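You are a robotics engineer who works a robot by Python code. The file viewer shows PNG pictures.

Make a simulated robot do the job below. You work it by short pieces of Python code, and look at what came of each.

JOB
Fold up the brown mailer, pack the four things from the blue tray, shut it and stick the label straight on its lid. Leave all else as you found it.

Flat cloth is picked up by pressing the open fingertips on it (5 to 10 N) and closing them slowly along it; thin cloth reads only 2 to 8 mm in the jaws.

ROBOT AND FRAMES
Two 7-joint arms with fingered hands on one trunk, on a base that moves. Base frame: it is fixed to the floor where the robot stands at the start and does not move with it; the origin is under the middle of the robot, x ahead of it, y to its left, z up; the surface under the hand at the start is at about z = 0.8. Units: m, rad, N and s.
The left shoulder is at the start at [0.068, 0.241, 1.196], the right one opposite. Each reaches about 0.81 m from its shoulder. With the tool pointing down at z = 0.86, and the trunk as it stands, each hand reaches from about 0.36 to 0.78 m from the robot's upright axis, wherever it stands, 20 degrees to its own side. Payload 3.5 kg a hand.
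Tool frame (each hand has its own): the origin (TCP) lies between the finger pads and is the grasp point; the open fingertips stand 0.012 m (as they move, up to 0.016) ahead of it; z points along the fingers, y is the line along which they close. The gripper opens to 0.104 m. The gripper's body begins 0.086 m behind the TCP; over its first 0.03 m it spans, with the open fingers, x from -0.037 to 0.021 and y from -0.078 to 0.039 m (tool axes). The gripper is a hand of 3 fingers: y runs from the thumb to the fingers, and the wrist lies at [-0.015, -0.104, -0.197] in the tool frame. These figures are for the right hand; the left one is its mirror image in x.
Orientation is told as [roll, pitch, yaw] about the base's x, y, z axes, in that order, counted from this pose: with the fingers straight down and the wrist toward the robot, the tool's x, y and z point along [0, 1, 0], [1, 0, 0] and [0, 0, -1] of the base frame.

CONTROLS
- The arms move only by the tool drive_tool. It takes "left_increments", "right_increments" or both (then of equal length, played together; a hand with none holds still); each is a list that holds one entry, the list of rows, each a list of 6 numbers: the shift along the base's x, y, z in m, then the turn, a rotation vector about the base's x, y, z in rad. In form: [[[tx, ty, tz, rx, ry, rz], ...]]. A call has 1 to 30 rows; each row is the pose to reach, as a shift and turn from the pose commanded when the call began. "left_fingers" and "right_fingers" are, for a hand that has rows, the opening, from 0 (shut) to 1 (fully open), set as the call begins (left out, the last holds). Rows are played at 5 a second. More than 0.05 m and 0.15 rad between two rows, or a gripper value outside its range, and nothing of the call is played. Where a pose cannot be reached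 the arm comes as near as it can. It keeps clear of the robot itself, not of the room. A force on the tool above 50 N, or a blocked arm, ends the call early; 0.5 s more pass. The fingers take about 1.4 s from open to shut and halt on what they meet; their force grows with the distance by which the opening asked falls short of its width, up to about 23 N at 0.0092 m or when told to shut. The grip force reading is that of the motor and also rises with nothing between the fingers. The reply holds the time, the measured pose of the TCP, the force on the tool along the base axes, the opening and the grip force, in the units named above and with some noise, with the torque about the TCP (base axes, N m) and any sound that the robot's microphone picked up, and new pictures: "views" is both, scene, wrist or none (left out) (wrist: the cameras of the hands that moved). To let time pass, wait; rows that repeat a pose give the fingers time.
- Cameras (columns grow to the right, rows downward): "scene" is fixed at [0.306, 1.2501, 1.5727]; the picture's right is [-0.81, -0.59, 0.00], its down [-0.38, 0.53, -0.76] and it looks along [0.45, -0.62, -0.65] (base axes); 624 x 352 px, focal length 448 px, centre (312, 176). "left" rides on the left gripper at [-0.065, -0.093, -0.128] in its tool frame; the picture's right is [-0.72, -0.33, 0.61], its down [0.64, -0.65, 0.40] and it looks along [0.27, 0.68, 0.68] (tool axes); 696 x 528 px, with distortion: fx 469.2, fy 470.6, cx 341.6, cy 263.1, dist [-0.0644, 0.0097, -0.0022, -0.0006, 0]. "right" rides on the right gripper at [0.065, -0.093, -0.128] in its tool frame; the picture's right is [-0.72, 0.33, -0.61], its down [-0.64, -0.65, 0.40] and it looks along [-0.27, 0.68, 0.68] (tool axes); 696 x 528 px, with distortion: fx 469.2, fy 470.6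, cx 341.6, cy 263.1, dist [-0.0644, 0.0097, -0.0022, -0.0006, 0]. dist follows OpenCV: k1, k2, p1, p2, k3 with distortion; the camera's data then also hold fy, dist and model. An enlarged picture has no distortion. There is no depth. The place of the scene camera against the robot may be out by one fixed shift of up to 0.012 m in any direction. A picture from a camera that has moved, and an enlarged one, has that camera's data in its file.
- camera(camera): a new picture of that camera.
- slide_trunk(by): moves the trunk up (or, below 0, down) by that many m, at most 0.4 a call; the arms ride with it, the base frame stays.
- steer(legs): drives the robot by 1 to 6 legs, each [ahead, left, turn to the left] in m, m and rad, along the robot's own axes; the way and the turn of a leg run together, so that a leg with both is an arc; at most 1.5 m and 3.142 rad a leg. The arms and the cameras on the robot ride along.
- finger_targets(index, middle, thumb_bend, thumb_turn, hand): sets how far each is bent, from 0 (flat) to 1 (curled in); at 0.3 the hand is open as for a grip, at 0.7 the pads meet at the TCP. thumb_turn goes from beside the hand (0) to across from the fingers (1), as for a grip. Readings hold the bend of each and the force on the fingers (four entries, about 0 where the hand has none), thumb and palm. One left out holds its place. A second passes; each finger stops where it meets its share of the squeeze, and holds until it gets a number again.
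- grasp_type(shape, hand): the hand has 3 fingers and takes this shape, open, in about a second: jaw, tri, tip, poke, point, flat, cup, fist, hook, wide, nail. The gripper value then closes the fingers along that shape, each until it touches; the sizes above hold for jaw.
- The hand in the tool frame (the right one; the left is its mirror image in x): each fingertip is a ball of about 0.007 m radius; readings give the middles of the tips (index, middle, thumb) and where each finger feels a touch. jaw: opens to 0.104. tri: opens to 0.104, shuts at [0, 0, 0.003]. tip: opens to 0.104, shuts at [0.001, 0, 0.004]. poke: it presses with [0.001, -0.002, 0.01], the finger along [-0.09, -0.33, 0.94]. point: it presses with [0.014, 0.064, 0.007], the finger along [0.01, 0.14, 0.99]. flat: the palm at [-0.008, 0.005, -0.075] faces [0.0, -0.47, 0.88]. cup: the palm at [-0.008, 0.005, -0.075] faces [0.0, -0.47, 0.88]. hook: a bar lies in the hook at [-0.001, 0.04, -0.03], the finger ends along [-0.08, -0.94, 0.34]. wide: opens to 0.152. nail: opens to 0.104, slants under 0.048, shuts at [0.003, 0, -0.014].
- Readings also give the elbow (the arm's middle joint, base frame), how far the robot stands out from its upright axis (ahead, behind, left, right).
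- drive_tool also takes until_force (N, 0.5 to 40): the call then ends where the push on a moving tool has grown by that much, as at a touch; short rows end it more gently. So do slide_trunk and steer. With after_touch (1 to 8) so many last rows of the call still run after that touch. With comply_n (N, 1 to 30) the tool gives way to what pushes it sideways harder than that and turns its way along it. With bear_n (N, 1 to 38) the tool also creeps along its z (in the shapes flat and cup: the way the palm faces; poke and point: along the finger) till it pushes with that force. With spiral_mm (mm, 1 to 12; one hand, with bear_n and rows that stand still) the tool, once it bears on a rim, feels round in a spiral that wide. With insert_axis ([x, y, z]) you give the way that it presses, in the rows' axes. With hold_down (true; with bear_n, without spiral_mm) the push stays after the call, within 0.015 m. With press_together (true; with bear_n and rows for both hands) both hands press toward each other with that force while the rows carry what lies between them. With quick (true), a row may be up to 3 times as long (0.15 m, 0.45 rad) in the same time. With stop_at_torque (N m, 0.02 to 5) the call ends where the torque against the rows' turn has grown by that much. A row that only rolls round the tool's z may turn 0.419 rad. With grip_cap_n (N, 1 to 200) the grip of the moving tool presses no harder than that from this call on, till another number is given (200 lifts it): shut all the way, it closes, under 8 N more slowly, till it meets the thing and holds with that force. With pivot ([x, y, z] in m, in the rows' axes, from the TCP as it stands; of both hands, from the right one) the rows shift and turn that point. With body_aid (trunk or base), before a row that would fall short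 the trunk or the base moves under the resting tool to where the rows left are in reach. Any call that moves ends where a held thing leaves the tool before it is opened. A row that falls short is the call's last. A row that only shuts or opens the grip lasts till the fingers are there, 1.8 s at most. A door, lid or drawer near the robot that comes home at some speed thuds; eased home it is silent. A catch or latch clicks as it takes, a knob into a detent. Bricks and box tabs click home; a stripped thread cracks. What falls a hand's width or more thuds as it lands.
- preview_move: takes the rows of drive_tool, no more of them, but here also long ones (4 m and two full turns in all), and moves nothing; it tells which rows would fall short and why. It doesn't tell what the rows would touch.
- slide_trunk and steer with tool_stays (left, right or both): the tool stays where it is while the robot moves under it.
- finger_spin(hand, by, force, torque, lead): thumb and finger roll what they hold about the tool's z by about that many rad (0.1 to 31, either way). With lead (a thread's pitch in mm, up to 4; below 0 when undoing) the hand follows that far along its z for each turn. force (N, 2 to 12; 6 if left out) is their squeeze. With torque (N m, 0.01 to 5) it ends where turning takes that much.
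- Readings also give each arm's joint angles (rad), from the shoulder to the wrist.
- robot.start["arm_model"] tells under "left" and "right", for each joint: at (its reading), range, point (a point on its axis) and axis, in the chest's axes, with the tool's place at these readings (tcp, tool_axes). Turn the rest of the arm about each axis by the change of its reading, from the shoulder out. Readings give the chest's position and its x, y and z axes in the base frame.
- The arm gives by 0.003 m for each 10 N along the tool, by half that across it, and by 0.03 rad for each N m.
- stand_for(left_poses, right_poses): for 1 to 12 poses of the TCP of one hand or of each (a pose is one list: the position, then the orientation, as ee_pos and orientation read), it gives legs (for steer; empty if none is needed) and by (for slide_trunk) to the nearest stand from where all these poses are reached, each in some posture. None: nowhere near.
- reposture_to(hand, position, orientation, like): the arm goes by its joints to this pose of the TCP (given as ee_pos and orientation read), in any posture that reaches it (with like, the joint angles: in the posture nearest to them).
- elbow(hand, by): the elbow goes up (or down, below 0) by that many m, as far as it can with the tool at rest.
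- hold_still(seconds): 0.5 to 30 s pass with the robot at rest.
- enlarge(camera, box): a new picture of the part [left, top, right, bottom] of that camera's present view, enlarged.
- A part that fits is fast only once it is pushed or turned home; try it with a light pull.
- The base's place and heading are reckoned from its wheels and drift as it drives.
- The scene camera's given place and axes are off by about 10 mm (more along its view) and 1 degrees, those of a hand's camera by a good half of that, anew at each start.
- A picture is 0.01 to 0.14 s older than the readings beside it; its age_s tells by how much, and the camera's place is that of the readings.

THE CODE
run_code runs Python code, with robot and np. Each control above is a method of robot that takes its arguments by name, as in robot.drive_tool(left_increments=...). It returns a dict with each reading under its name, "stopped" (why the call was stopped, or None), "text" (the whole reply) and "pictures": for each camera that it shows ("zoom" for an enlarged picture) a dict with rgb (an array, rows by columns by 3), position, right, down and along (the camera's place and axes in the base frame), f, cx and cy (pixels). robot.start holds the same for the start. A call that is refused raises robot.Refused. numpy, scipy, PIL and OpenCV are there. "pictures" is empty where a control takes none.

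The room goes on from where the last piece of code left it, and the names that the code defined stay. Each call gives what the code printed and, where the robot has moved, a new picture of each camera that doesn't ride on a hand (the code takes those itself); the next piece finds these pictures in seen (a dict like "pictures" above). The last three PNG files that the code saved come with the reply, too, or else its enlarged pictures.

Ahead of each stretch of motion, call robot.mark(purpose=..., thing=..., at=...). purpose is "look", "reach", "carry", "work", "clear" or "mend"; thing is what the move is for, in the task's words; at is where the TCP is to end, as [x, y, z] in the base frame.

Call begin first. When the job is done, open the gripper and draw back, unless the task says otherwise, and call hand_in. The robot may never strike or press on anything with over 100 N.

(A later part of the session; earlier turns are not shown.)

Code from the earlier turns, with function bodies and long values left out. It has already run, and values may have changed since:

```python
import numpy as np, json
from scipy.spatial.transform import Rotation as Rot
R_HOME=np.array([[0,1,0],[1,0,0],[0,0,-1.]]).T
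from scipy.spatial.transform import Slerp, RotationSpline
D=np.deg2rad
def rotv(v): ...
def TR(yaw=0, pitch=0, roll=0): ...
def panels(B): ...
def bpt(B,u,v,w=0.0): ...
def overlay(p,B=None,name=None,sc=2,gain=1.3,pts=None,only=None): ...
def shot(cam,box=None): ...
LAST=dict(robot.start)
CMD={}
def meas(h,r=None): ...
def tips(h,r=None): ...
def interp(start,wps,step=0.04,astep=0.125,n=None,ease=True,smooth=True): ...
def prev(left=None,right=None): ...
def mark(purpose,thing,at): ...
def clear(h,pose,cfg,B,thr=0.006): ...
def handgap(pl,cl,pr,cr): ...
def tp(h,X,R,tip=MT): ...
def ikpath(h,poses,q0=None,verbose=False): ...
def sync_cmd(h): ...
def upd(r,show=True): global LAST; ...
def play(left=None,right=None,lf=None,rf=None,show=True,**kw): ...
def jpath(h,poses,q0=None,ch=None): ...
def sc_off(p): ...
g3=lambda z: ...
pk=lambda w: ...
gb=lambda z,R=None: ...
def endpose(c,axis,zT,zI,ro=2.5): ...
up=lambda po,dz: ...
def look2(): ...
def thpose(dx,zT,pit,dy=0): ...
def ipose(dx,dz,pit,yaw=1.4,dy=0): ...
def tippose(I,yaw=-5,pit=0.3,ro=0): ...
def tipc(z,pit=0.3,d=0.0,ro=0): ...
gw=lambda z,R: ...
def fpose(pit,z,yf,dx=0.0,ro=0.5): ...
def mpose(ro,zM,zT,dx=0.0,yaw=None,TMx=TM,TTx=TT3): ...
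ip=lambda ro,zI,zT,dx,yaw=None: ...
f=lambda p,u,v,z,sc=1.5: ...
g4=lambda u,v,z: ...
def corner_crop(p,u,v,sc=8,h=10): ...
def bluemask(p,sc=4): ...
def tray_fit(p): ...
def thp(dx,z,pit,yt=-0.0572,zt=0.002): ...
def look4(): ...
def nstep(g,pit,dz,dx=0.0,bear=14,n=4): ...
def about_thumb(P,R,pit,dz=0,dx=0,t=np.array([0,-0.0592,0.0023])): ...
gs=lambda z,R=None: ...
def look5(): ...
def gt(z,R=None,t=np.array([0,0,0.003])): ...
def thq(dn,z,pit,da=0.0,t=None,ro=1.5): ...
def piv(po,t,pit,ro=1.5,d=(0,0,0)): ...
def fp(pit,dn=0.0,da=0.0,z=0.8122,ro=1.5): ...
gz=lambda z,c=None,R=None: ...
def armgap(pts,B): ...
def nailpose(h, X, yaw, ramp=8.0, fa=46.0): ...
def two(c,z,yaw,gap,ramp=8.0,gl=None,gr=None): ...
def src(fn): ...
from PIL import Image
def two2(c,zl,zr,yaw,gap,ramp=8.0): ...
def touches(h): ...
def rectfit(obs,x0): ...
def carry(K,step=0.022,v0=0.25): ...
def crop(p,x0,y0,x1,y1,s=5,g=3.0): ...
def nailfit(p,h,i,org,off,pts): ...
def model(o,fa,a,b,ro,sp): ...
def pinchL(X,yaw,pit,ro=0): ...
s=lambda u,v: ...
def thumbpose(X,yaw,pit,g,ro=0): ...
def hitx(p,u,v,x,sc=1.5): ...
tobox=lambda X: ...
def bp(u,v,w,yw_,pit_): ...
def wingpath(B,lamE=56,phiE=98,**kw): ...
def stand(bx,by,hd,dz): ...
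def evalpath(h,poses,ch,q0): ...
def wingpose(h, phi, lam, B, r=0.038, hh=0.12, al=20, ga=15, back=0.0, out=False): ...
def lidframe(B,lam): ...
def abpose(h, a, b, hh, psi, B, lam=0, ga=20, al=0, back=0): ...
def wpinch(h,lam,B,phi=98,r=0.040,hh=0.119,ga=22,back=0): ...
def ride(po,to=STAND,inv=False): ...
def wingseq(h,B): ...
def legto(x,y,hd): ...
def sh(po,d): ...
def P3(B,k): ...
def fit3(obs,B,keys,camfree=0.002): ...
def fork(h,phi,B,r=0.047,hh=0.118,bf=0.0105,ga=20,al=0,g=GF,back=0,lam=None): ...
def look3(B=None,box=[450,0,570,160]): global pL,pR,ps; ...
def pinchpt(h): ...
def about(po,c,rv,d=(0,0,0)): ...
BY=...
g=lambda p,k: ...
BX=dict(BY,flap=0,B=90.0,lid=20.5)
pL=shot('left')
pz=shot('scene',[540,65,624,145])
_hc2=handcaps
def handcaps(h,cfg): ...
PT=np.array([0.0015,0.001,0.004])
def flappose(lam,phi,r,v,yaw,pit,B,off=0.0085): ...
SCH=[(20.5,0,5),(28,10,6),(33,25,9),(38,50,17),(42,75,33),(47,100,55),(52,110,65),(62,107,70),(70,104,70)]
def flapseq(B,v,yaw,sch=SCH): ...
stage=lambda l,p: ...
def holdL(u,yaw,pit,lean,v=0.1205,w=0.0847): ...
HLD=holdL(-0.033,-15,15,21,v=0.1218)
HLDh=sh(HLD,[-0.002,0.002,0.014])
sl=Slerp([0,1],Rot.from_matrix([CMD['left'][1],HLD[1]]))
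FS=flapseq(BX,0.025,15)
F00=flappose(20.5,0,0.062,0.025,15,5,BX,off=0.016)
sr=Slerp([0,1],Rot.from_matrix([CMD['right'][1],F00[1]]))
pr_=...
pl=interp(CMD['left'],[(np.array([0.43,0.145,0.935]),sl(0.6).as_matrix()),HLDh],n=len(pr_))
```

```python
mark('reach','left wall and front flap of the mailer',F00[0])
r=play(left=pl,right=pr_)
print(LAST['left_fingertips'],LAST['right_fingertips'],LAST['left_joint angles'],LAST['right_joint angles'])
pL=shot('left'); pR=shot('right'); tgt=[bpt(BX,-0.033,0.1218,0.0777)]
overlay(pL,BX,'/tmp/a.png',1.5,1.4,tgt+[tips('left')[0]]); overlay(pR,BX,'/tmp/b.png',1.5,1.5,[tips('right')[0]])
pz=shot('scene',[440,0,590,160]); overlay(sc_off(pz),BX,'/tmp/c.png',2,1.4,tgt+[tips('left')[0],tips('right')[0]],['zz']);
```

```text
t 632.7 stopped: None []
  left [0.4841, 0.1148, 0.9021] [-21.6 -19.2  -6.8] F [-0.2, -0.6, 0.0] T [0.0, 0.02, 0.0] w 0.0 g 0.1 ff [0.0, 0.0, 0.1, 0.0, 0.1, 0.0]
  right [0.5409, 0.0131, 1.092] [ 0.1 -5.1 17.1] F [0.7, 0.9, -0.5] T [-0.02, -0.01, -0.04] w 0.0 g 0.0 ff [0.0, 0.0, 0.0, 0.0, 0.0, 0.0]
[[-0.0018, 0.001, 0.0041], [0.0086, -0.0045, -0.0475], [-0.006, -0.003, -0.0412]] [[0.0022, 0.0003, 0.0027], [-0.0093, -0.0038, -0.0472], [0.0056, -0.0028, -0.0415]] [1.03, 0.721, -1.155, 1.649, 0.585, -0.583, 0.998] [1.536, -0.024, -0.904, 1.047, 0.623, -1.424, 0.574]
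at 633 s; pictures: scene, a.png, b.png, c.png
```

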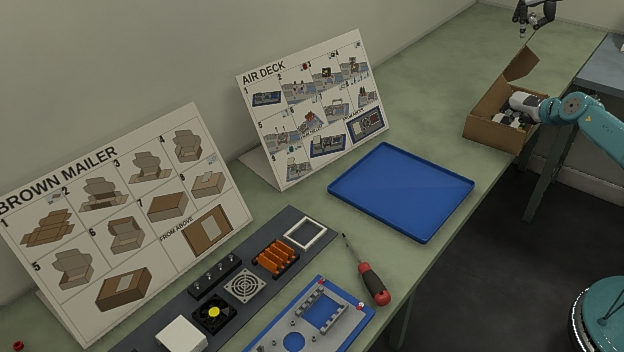

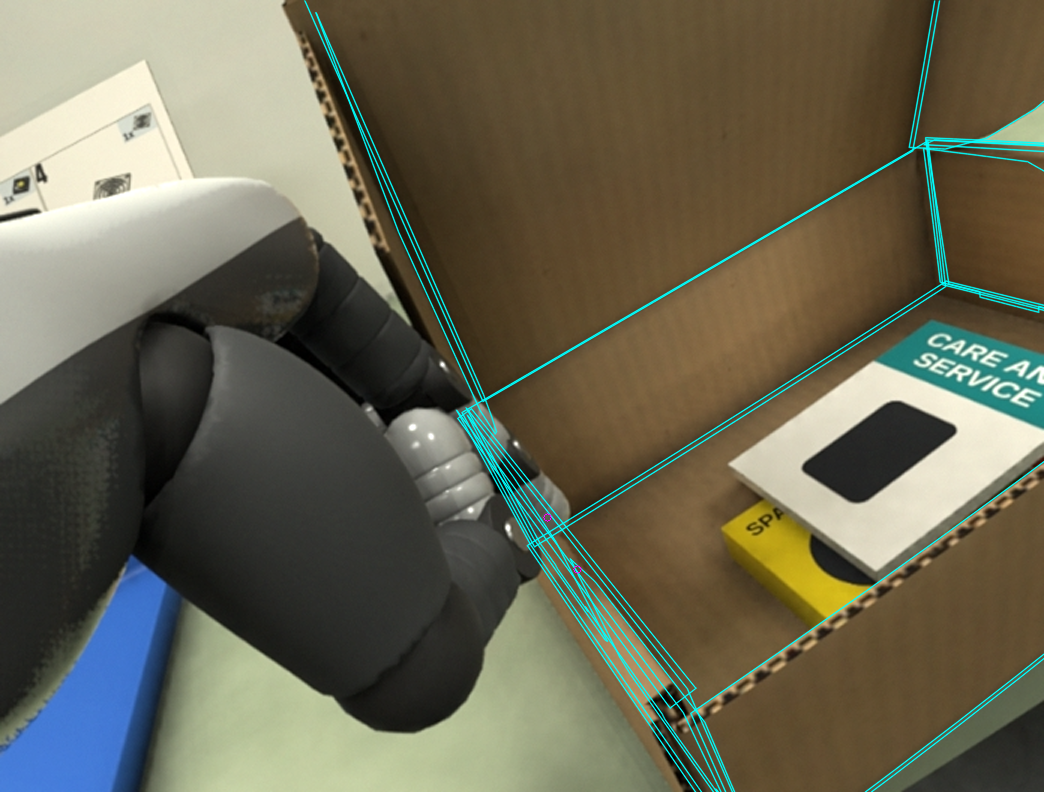

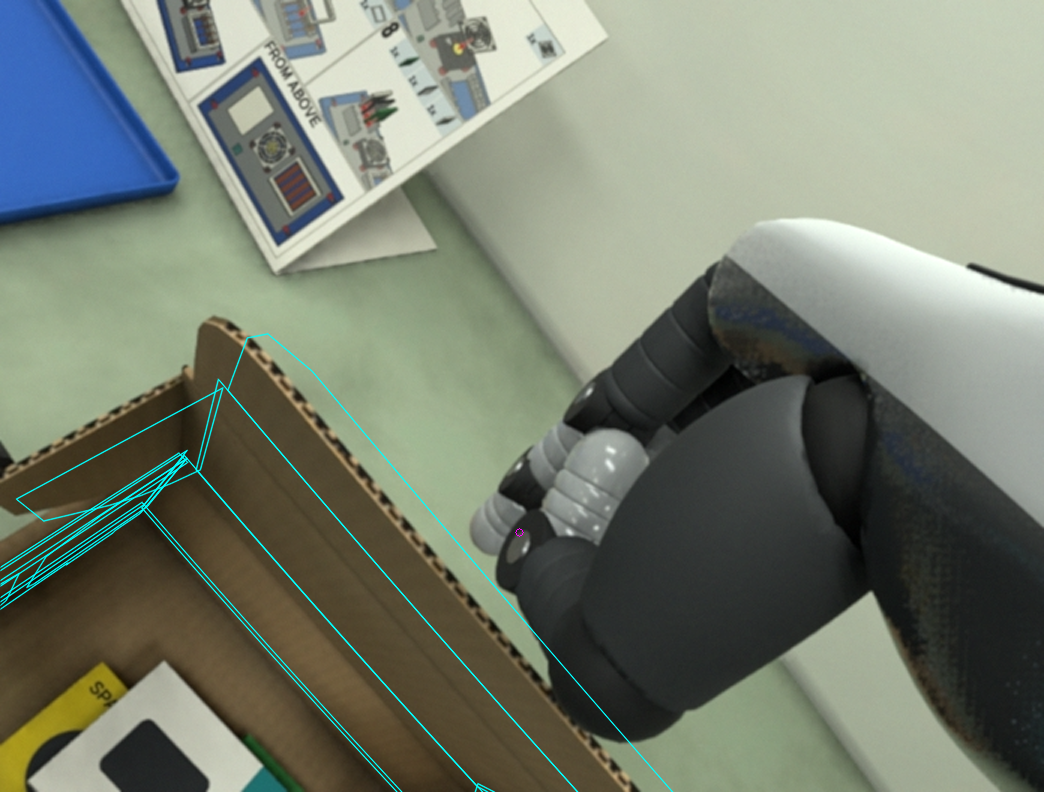

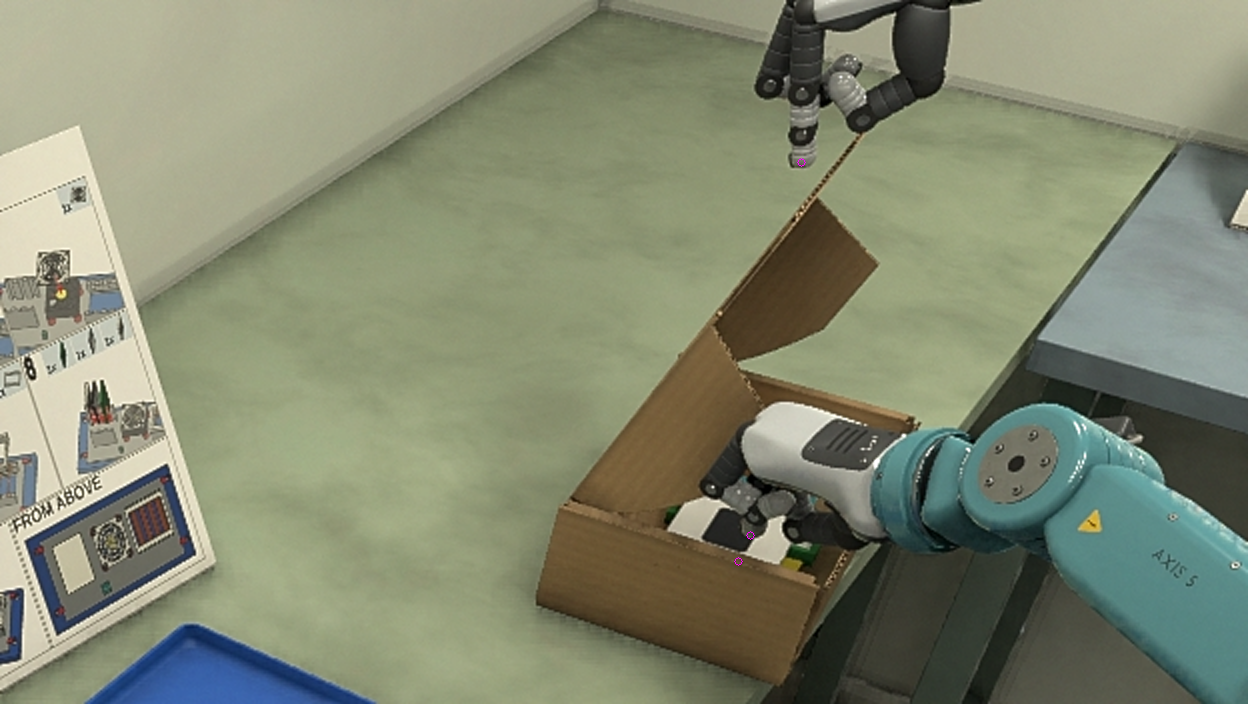

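```python
oL=[(('box',-0.0775,0.1150,0.0777),(675,682)),(('box',-0.081,0.1247,0.0765),(655,738)),(('box',0.0785,-0.114,0.0015),(941,288)),(('lid',0,-0.1115,0),(912,150)),(('lid',0.157,0.1115,0),(286,3)),(('F',0.0753,-0.1208,0),(678,730))]
oR=[(('flap',0.071,0.087,0),(240,333)),(('flap',0.064,0.101,0),(214,318)),(('lid',0.157,0.1115,0),(188,369)),(('wL',0.0666,-0.126,0),(5,470)),(('box',0.0785,0.114,0.0015),(142,520))]
BY=fit3([(pL,1.5,oL),(pR,1.5,oR)],BX,['x','y','yaw','F','lid','wL'],camfree=0.002)
overlay(pL,BY,'/tmp/a.png',1.5,1.4,[bpt(BY,-0.033,0.1218,0.0777)]); overlay(pR,BY,'/tmp/b.png',1.5,1.5,[tips('right')[0]]); overlay(sc_off(pz),BY,'/tmp/c.png',1.6,1.4);
```

```text
{'x': 0.5231, 'y': -0.0041, 'yaw': 0.9241, 'F': 87.1589, 'lid': 22.7658, 'wL': 76.608} cam offs [ 0.2 -2.8  0.4 -0.2  2.8 -0.2]
  res [1.1 2.1 2.5 1.  2.9 1.  6.9 0.7 0.9 8.3 8.1]
at 633 s; pictures: a.png, b.png, c.png
```

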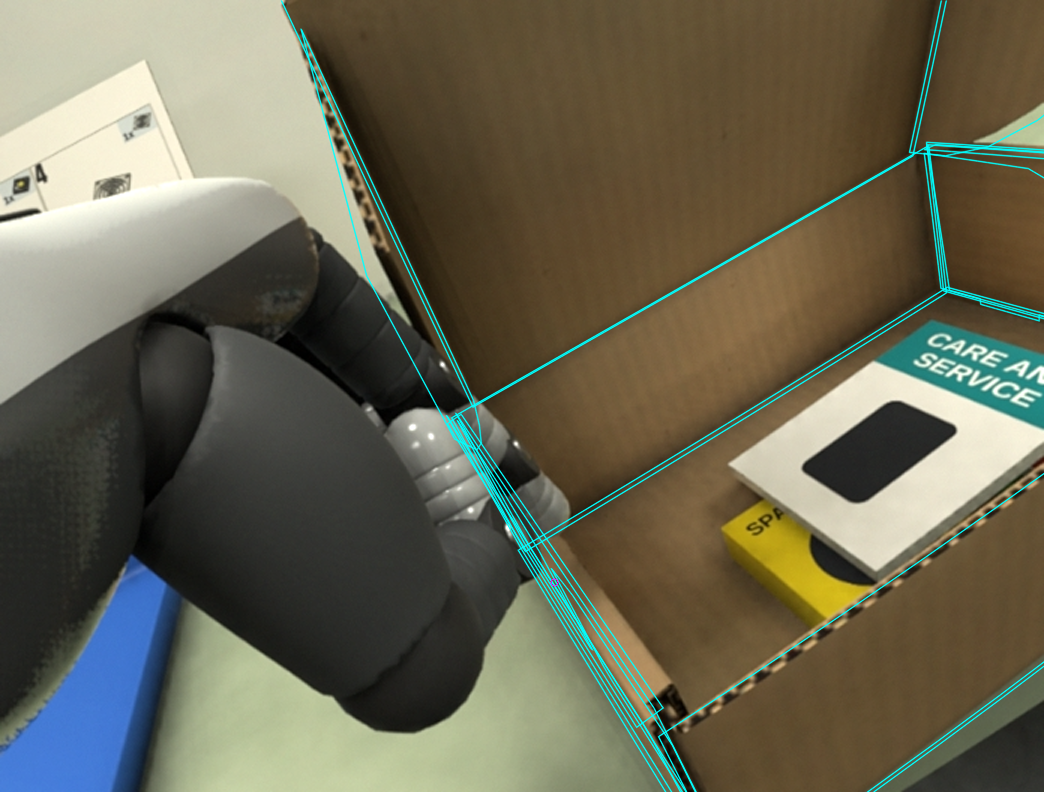

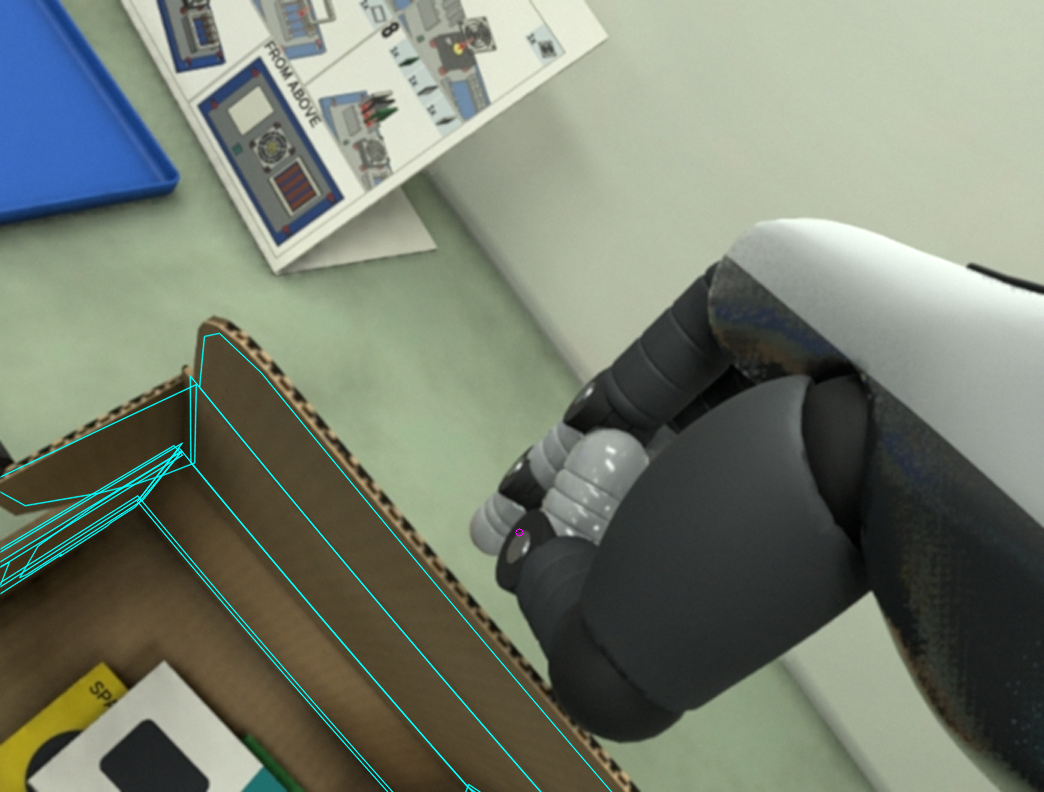

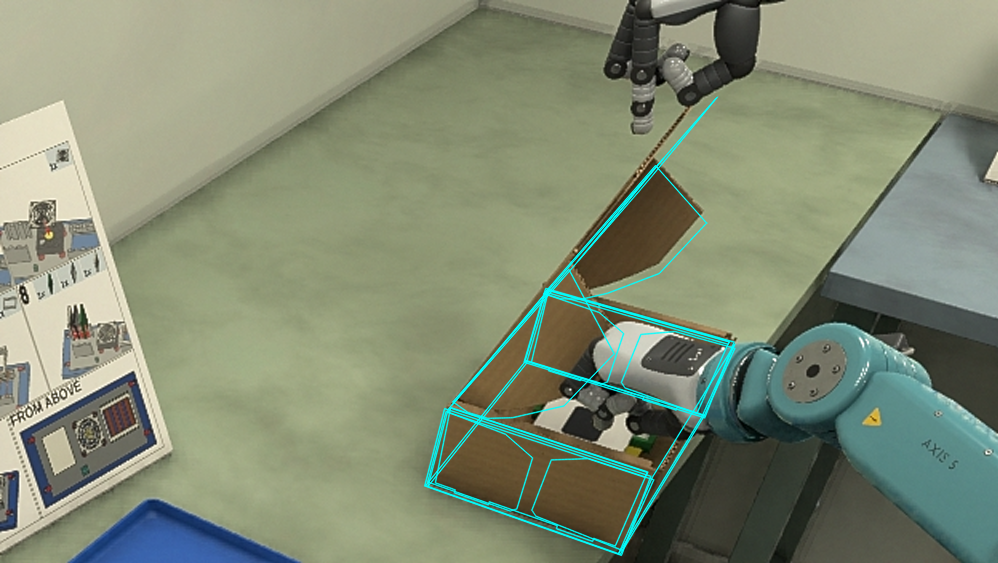

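```python
HLD2=sh(HLD,[0,0.0045,0.003])
mark('work','hold the mailer down by its left wall',HLD2[0])
r=play(left=interp(CMD['left'],[HLD2],n=2,ease=False),show=False)
r=play(left=[HLD2]*7,bear_n=18,hold_down=True,insert_axis=[0,0,-1]); print(sync_cmd('left'),tips('left')[0],touches('left'),LAST['left_fingertips'])
za=shot('left',[300,270,480,405]); Image.fromarray(g(za,1.6)).save('/tmp/a.png'); zc=shot('scene',[475,95,545,150]); Image.fromarray(g(zc,1.6)).save('/tmp/b.png')
```

```text
t 635.1 stopped: None [('left_mean force', [-1.15, 1.2, 11.82]), ('right_mean force', [0.02, 0.12, 0.3])]
  extra: ['left_still pressing with: 18', 'left_touch: [[0.0008, 0.0026, 0.0091], -, -]']
  left [0.4861, 0.1172, 0.8857] [-22.  -20.2  -6.8] F [-2.3, 0.8, 17.4] T [-0.04, -0.03, -0.01] w 0.0 g 0.1 ff [17.5, 0.0, 0.0, 0.0, 0.0, 0.0]
  right [0.5391, 0.0139, 1.092] [ 0.  -5.2 17. ] F [-0.8, 0.3, 0.8] T [-0.02, -0.01, 0.02] w 0.0 g 0.0 ff [0.0, 0.0, 0.1, 0.0, 0.0, 0.0]
[ 0.0003  0.0001 -0.0128] [0.4865 0.1139 0.8844] [array([0.4912, 0.1139, 0.8784]), None, None] [[-0.0024, 0.0003, 0.0026], [0.0086, -0.0045, -0.0475], [-0.006, -0.003, -0.0412]]
at 635 s; pictures: scene, a.png, b.png
```

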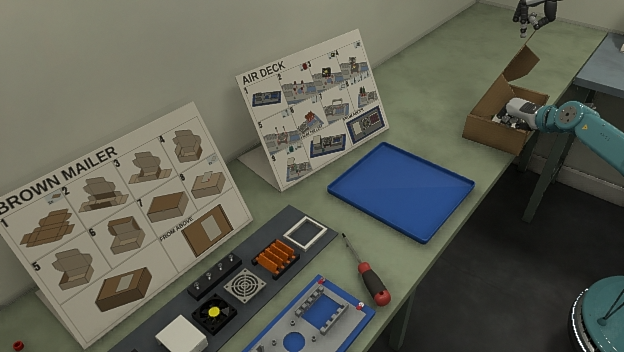

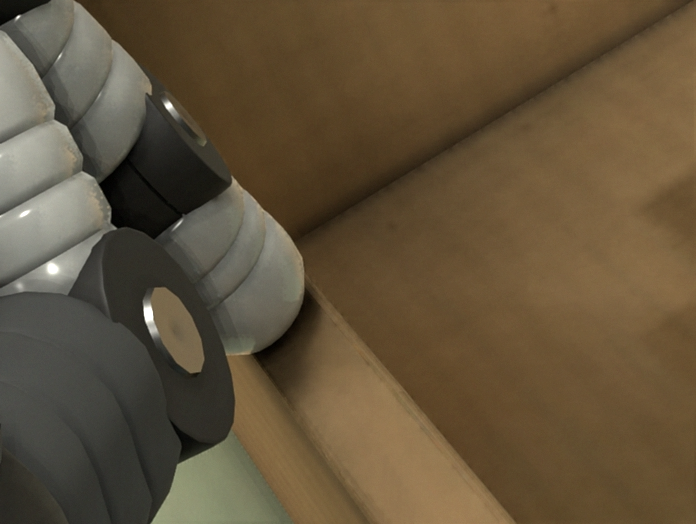

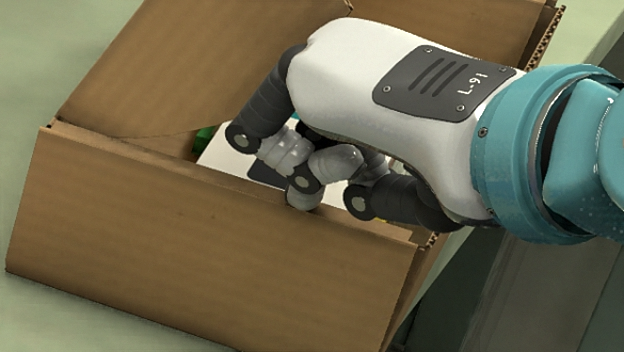

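```python
BX=dict(BX,x=0.524,y=-0.007,yaw=1.7,lid=21.5,F=87.4); BOX=dict(BX)
SCH=[(21.5,0,5),(28,10,6),(33,25,9),(38,50,17),(42,75,33),(47,100,55),(52,110,65),(62,107,70),(70,104,70)]
FS=flapseq(BX,0.022,15,SCH)
mark('work','front flap of the lid',FS[3][0])
r=play(right=interp(CMD['right'],FS[:4],step=0.016),until_force=8)
print(touches('right'),LAST['right_fingertips'][0])
def look2(B=None):
    global pL,pR,pz
    pL=shot('left'); pR=shot('right'); pz=shot('scene',[445,20,590,160])
    a=overlay(pL,B or BX,None,1.0,1.4,None,None if B else ['zz']); b_=overlay(pR,B or BX,None,1.0,1.55,None,None if B else ['zz'])
    Image.fromarray(np.hstack([a,b_])).save('/tmp/a.png'); overlay(sc_off(pz),B or BX,'/tmp/b.png',2,1.3,None,None if B else ['zz'])
look2()
```

```text
t 640.6 stopped: None []
  extra: ['left_still pressing with: 18', 'left_touch: [[0.0002, 0.0061, 0.0101], -, -]', 'right_touch: [-, [-0.0123, 0.0222, -0.0228], -]']
  left [0.4856, 0.1137, 0.8852] [-22.2 -20.3  -6.9] F [-5.2, -1.5, 16.4] T [-0.12, -0.1, -0.04] w 0.0 g 0.1 ff [16.2, 0.0, 0.0, 0.2, 0.0, 0.1]
  right [0.4467, 0.0095, 1.0161] [ -0.1 -17.2  17.1] F [0.1, 1.9, 2.5] T [-0.05, -0.05, -0.02] w 0.0 g 0.0 ff [0.0, 2.6, 0.0, 0.1, 0.0, 0.0]
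[None, array([0.4641, 0.002 , 1.0445]), None] [0.0022, 0.0003, 0.0027]
at 641 s; pictures: scene, a.png, b.png
```

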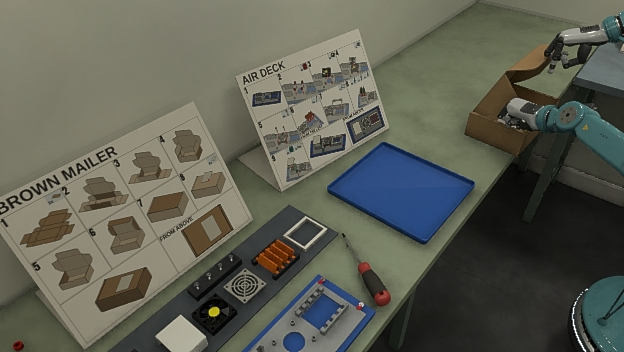

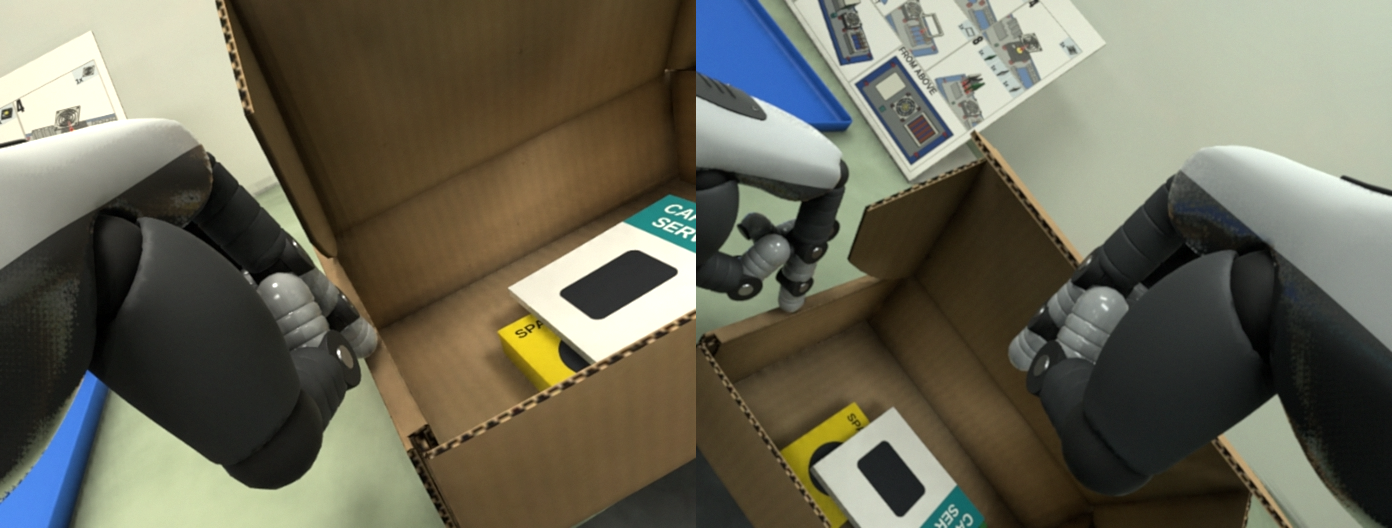

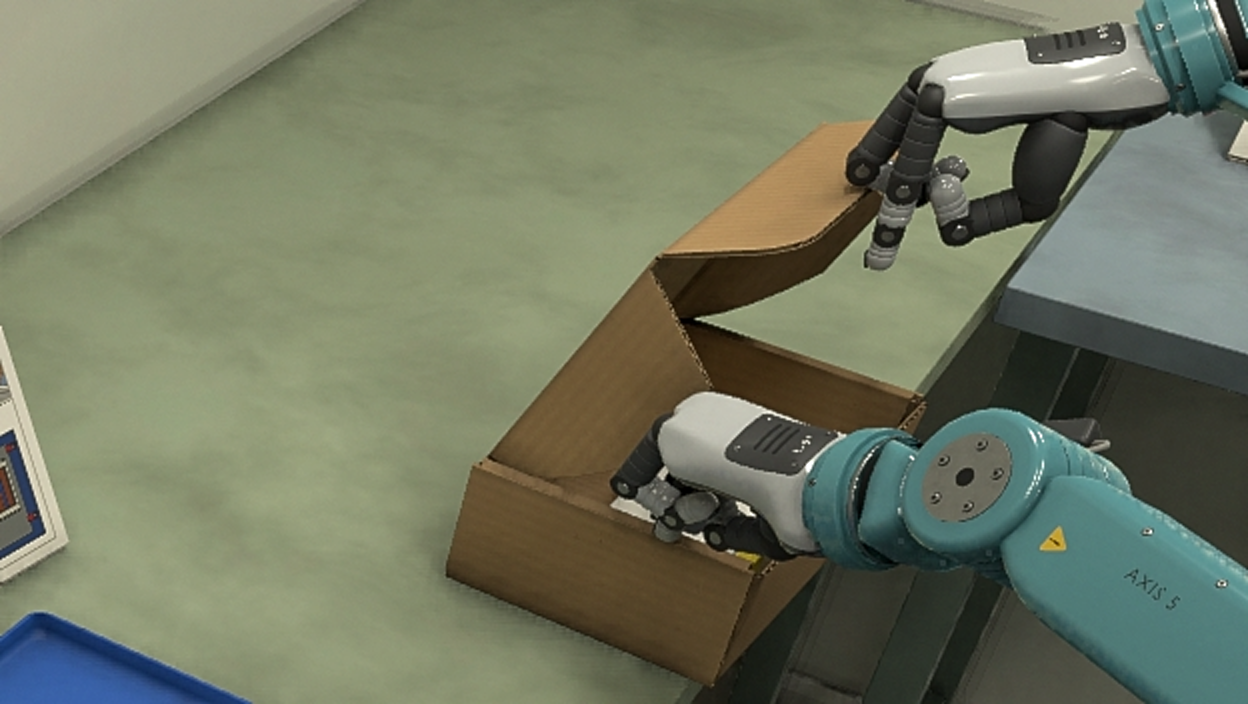

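```python
oL=[(('wL',0.0666,-0.126,0),(247,110)),(('box',-0.0775,0.1150,0.0777),(425,424)),(('box',-0.081,0.1247,0.0765),(407,452)),(('F',0.0753,-0.1208,0),(428,455)),(('lid',0,-0.1115,0),(668,70))]
oR=[(('wL',0.0666,-0.126,0),(170,210)),(('wL',0.0666,-0.068,0),(153,258)),(('lid',0.157,0.1115,0),(288,160)),(('box',0.0785,0.114,0.0015),(177,318)),(('box',-0.0775,0.115,0.0777),(20,338)),(('box',-0.0785,0.114,0.0015),(41,410)),(('box',0.0785,-0.114,0.0015),(394,515)),(('lid',0.157,-0.1115,0),(554,490))]
oS=[(('box',0.081,0.1247,0.0765),(472,464)),(('box',0.081,0.1247,0),(446,575)),(('box',-0.081,0.1247,0),(712,686)),(('box',-0.081,0.1247,0.0765),(754,573)),(('lid',0.157,0.1115,0),(657,257)),(('lid',0.157,-0.1115,0),(821,124)),(('F',0.0753,0.1208,0),(925,403)),(('wR',0.0666,0.068,0),(822,273)),(('flap',0.064,0.101,0),(797,247))]
BY=fit3([(pL,1,oL),(pR,1,oR),(sc_off(pz),2,oS)],dict(BX,yaw=-5,lid=27,flap=45),['x','y','yaw','lid','wL','wR','flap'],camfree=0.003)
look2(BY)
za=shot('left',[280,200,400,290]); zb=shot('right',[160,230,260,305]); zc=shot('scene',[490,70,540,107]);
Image.fromarray(np.hstack([g(za,1.8),g(zb,2.2),np.pad(g(zc,1.8),((0,172),(0,0),(0,0)))])).save('/tmp/c.png')
```

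```text
{'x': 0.5092, 'y': -0.0127, 'yaw': -5.7803, 'lid': 23.4615, 'wL': 78.8459, 'wR': 54.5257, 'flap': 44.8278} cam offs [-2.  -0.1  2.3  3.4  3.8 -5.7 -0.9 -3.6  2.9]
  res [ 1.1  2.9  0.7  0.1  2.7  0.4  1.1  6.   3.9  7.5 29.1 52.8  6.1  0.5  2.   1.3  0.8  2.2  4.3  1.6  0.4  0.1]
at 641 s; pictures: a.png, b.png
```

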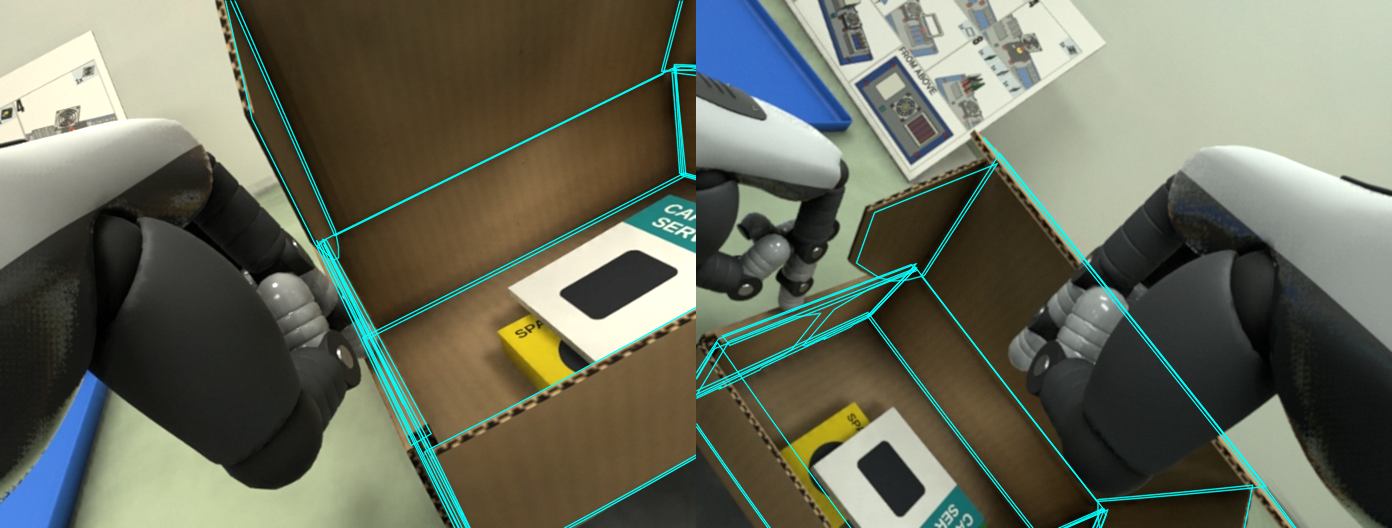

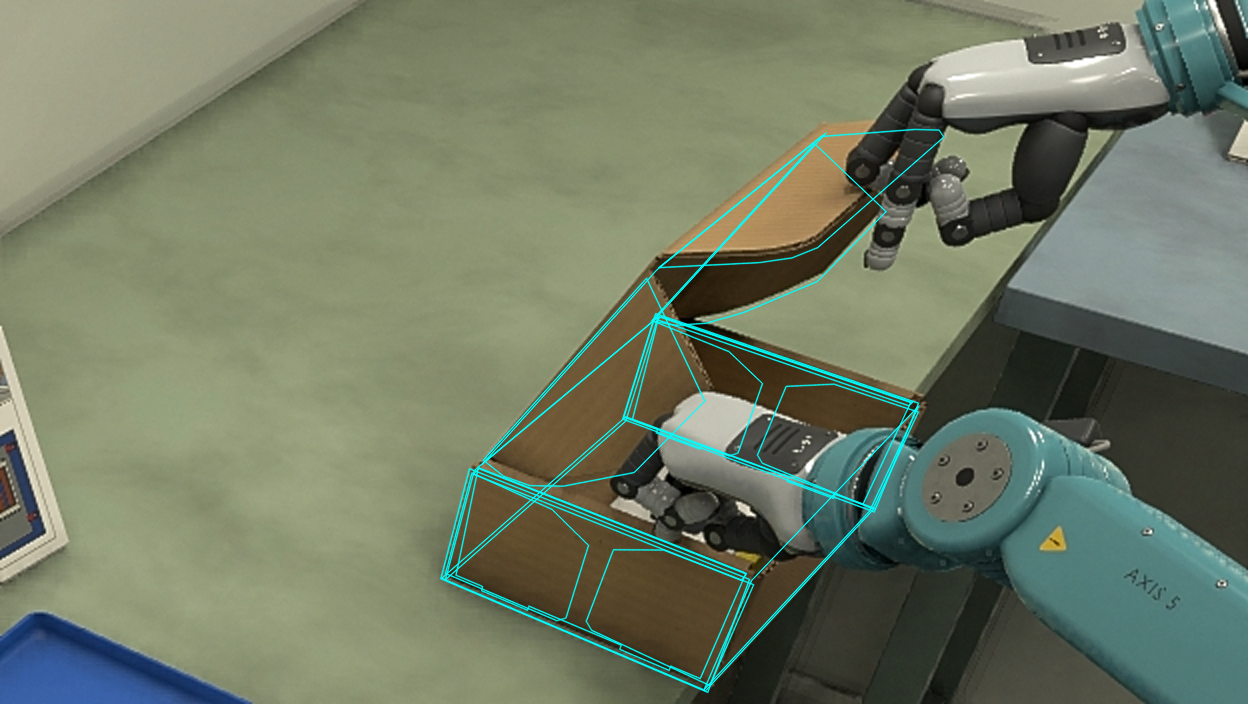

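```python
BX=dict(BY,x=0.511,y=-0.011); BOX=dict(BX)
P0,R0=CMD['right']; tc=touches('right')[1]
Mf=panels(BX)['flap'][0]; loc=(tc-Mf[:3,3])@Mf[:3,:3]; print('touch in flap frame',loc.round(4))
vv=loc[1]; E0=(Mf@[0.071,vv,-0.0015,1])[:3]; print('edge in tool',((E0-P0)@R0).round(4))
Et=np.array([-0.0123,0.019,-0.0215]); dE=(P0+R0@Et)-E0; print(dE.round(4))
def nook(lam,phi,pit,yaw=15,B=BX,d=dE):
    M=panels(dict(B,lid=lam,flap=phi))['flap'][0]; return tp('right',(M@[0.071,vv,-0.0015,1])[:3]+d,TR(yaw,pit,0),Et)
NS=[(24,60,22,14),(24.5,78,30,12),(25,96,39,10),(25,112,47,8),(25,124,53,7)]
NK=[nook(l,p,pt,yw) for l,p,pt,yw in NS]
for (l,p,pt,yw),po in zip(NS,NK): print(p,po[0].round(3),clear('right',po,'poke',dict(BX,lid=l,flap=p),0.008),handgap(meas('left'),'poke',po,'poke'))
pn=interp(CMD['right'],NK,step=0.016); print(len(pn),ikpath('right',pn)); prev(right=pn)
```

```text
touch in flap frame [0.0697 0.0082 0.0019]
edge in tool [-0.0125  0.0203 -0.0294]
[ 0.001   0.0005 -0.0079]
60 [0.447 0.013 0.994] ['flap/middle1- -8'] (np.float64(0.082), 'cam', 'cam')
78 [0.45  0.014 0.969] ['flap/middle1- -7'] (np.float64(0.056), 'cam', 'cam')
96 [0.462 0.014 0.947] ['flap/middle1- -7'] (np.float64(0.039), 'cam', 'cam')
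112 [0.478 0.014 0.931] ['flap/middle0- -7'] (np.float64(0.038), 'cam', 'cam')
124 [0.493 0.013 0.923] ['flap/middle0- -7'] (np.float64(0.048), 'cam', 'cam')
8 ('err 0.0000 margin 0.53 elbow z 0.985', array([ 0.9 ,  0.17, -1.34,  1.47, -0.8 , -1.15,  1.6 ]))
every row is in reach
right fingertips at the last pose, as now bent (base frame): [[0.495, 0.014, 0.921], [0.454, -0.002, 0.948], [0.457, 0.014, 0.945]]
at 641 s; pictures: scene
```

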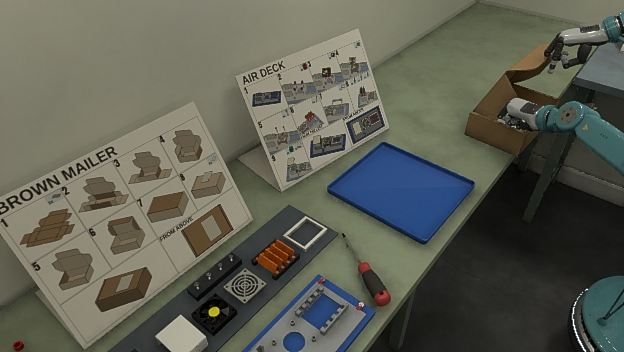

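```python
NK=[nook(l,p,pt,yw,d=np.array([0.002,0,dz])) for (l,p,pt,yw),dz in zip(NS,(-0.007,-0.006,-0.005,-0.004,-0.004))]
mark('work','front flap of the lid',NK[2][0])
r=play(right=interp(CMD['right'],NK[:3],step=0.016),until_force=9)
look2()
```

```text
t 643.7 stopped: None []
  extra: ['left_still pressing with: 18', 'left_touch: [[-0.0007, 0.006, 0.0105], -, -]', 'right_touch: [-, [-0.0133, 0.0257, -0.0235], -]']
  left [0.4852, 0.1141, 0.885] [-22.1 -20.3  -6.9] F [-5.7, 1.1, 16.8] T [-0.11, -0.09, -0.03] w 0.0 g 0.0 ff [16.3, 0.0, 0.0, 0.0, 0.0, 0.0]
  right [0.4595, 0.0138, 0.952] [ -0.1 -39.1  10. ] F [0.0, -0.5, 2.4] T [0.01, -0.04, -0.03] w 0.0 g 0.1 ff [0.0, 2.9, 0.0, 0.0, 0.0, 0.1]
at 644 s; pictures: scene, a.png, b.png
```

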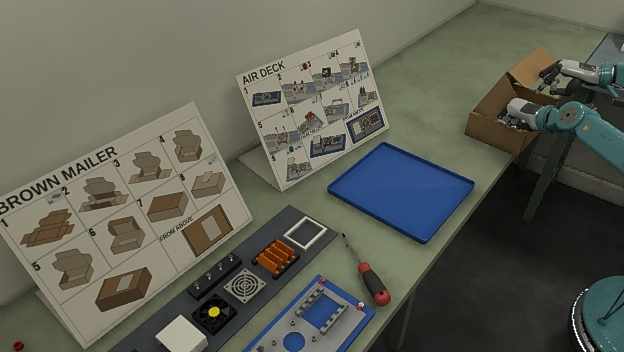

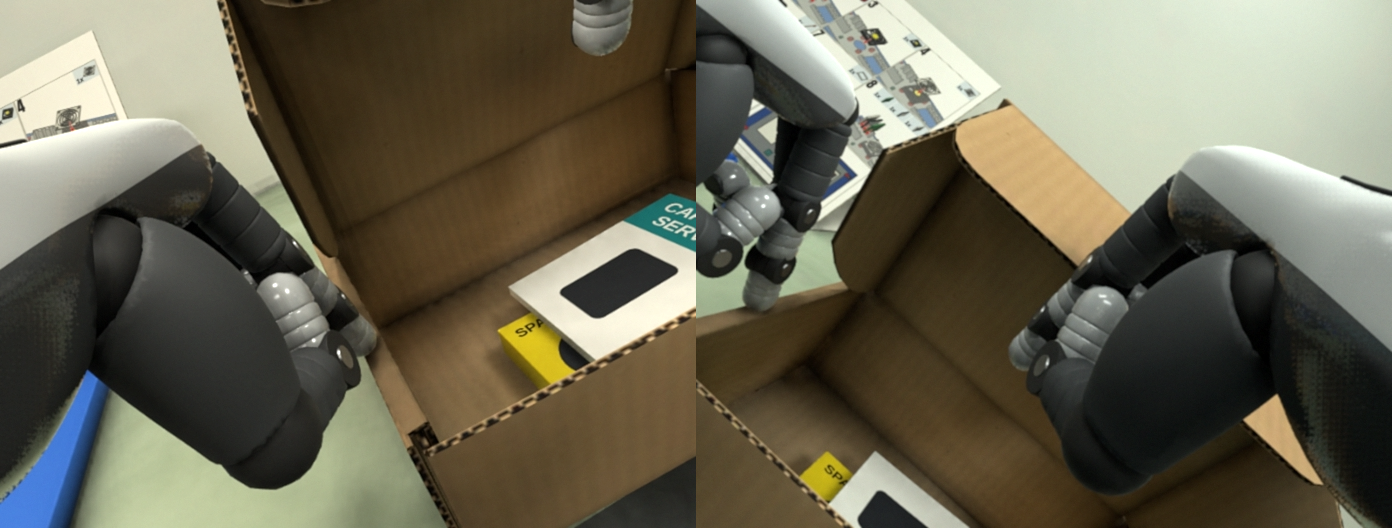

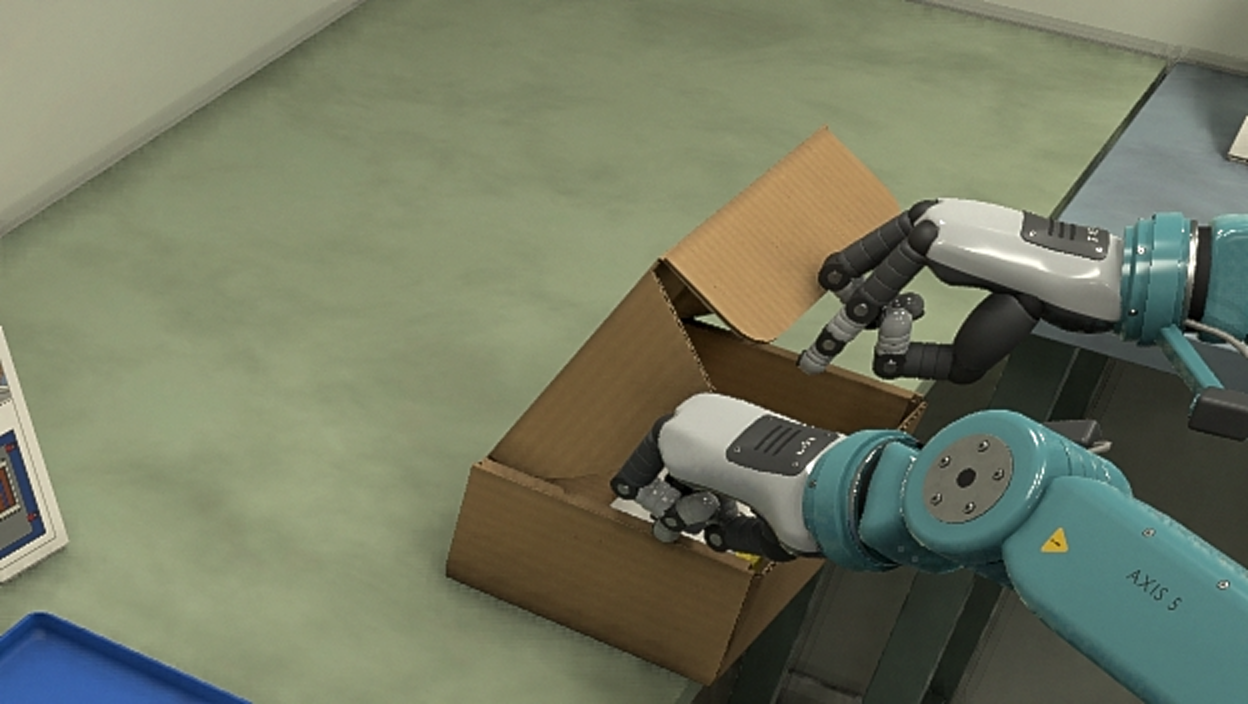

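```python
NK=[nook(l,p,pt,yw,d=np.array([0.004,0,dz])) for (l,p,pt,yw),dz in zip(NS,(-0.007,-0.006,-0.005,-0.002,0.0))]
mark('work','front flap of the lid',NK[4][0])
r=play(right=interp(CMD['right'],NK[3:],step=0.016)+[NK[4]]*2,until_force=9)
look2()
oS=[(('box',0.081,0.1247,0.0765),(472,464)),(('box',0.081,0.1247,0),(446,575)),(('box',-0.081,0.1247,0),(712,686))]
```

```text
t 645.8 stopped: None [('left_mean force', [-4.64, 0.21, 16.8]), ('right_mean force', [-2.22, 0.34, 2.34])]
  extra: ['left_still pressing with: 18', 'left_touch: [[-0.0019, 0.0058, 0.0098], -, -]', 'right_touch: [-, [-0.0129, 0.0321, -0.0223], -]']
  left [0.4856, 0.1141, 0.885] [-22.1 -20.2  -6.8] F [-4.3, -1.4, 16.5] T [-0.05, -0.13, -0.07] w 0.0 g 0.0 ff [16.3, 0.0, 0.1, 0.0, 0.0, 0.0]
  right [0.4928, 0.0111, 0.9313] [ -0.2 -53.3   7.2] F [-2.6, 0.2, 2.9] T [-0.03, -0.07, -0.04] w 0.0 g 0.1 ff [0.0, 2.8, 0.0, 0.0, 0.0, 0.0]
at 646 s; pictures: scene, a.png, b.png
```

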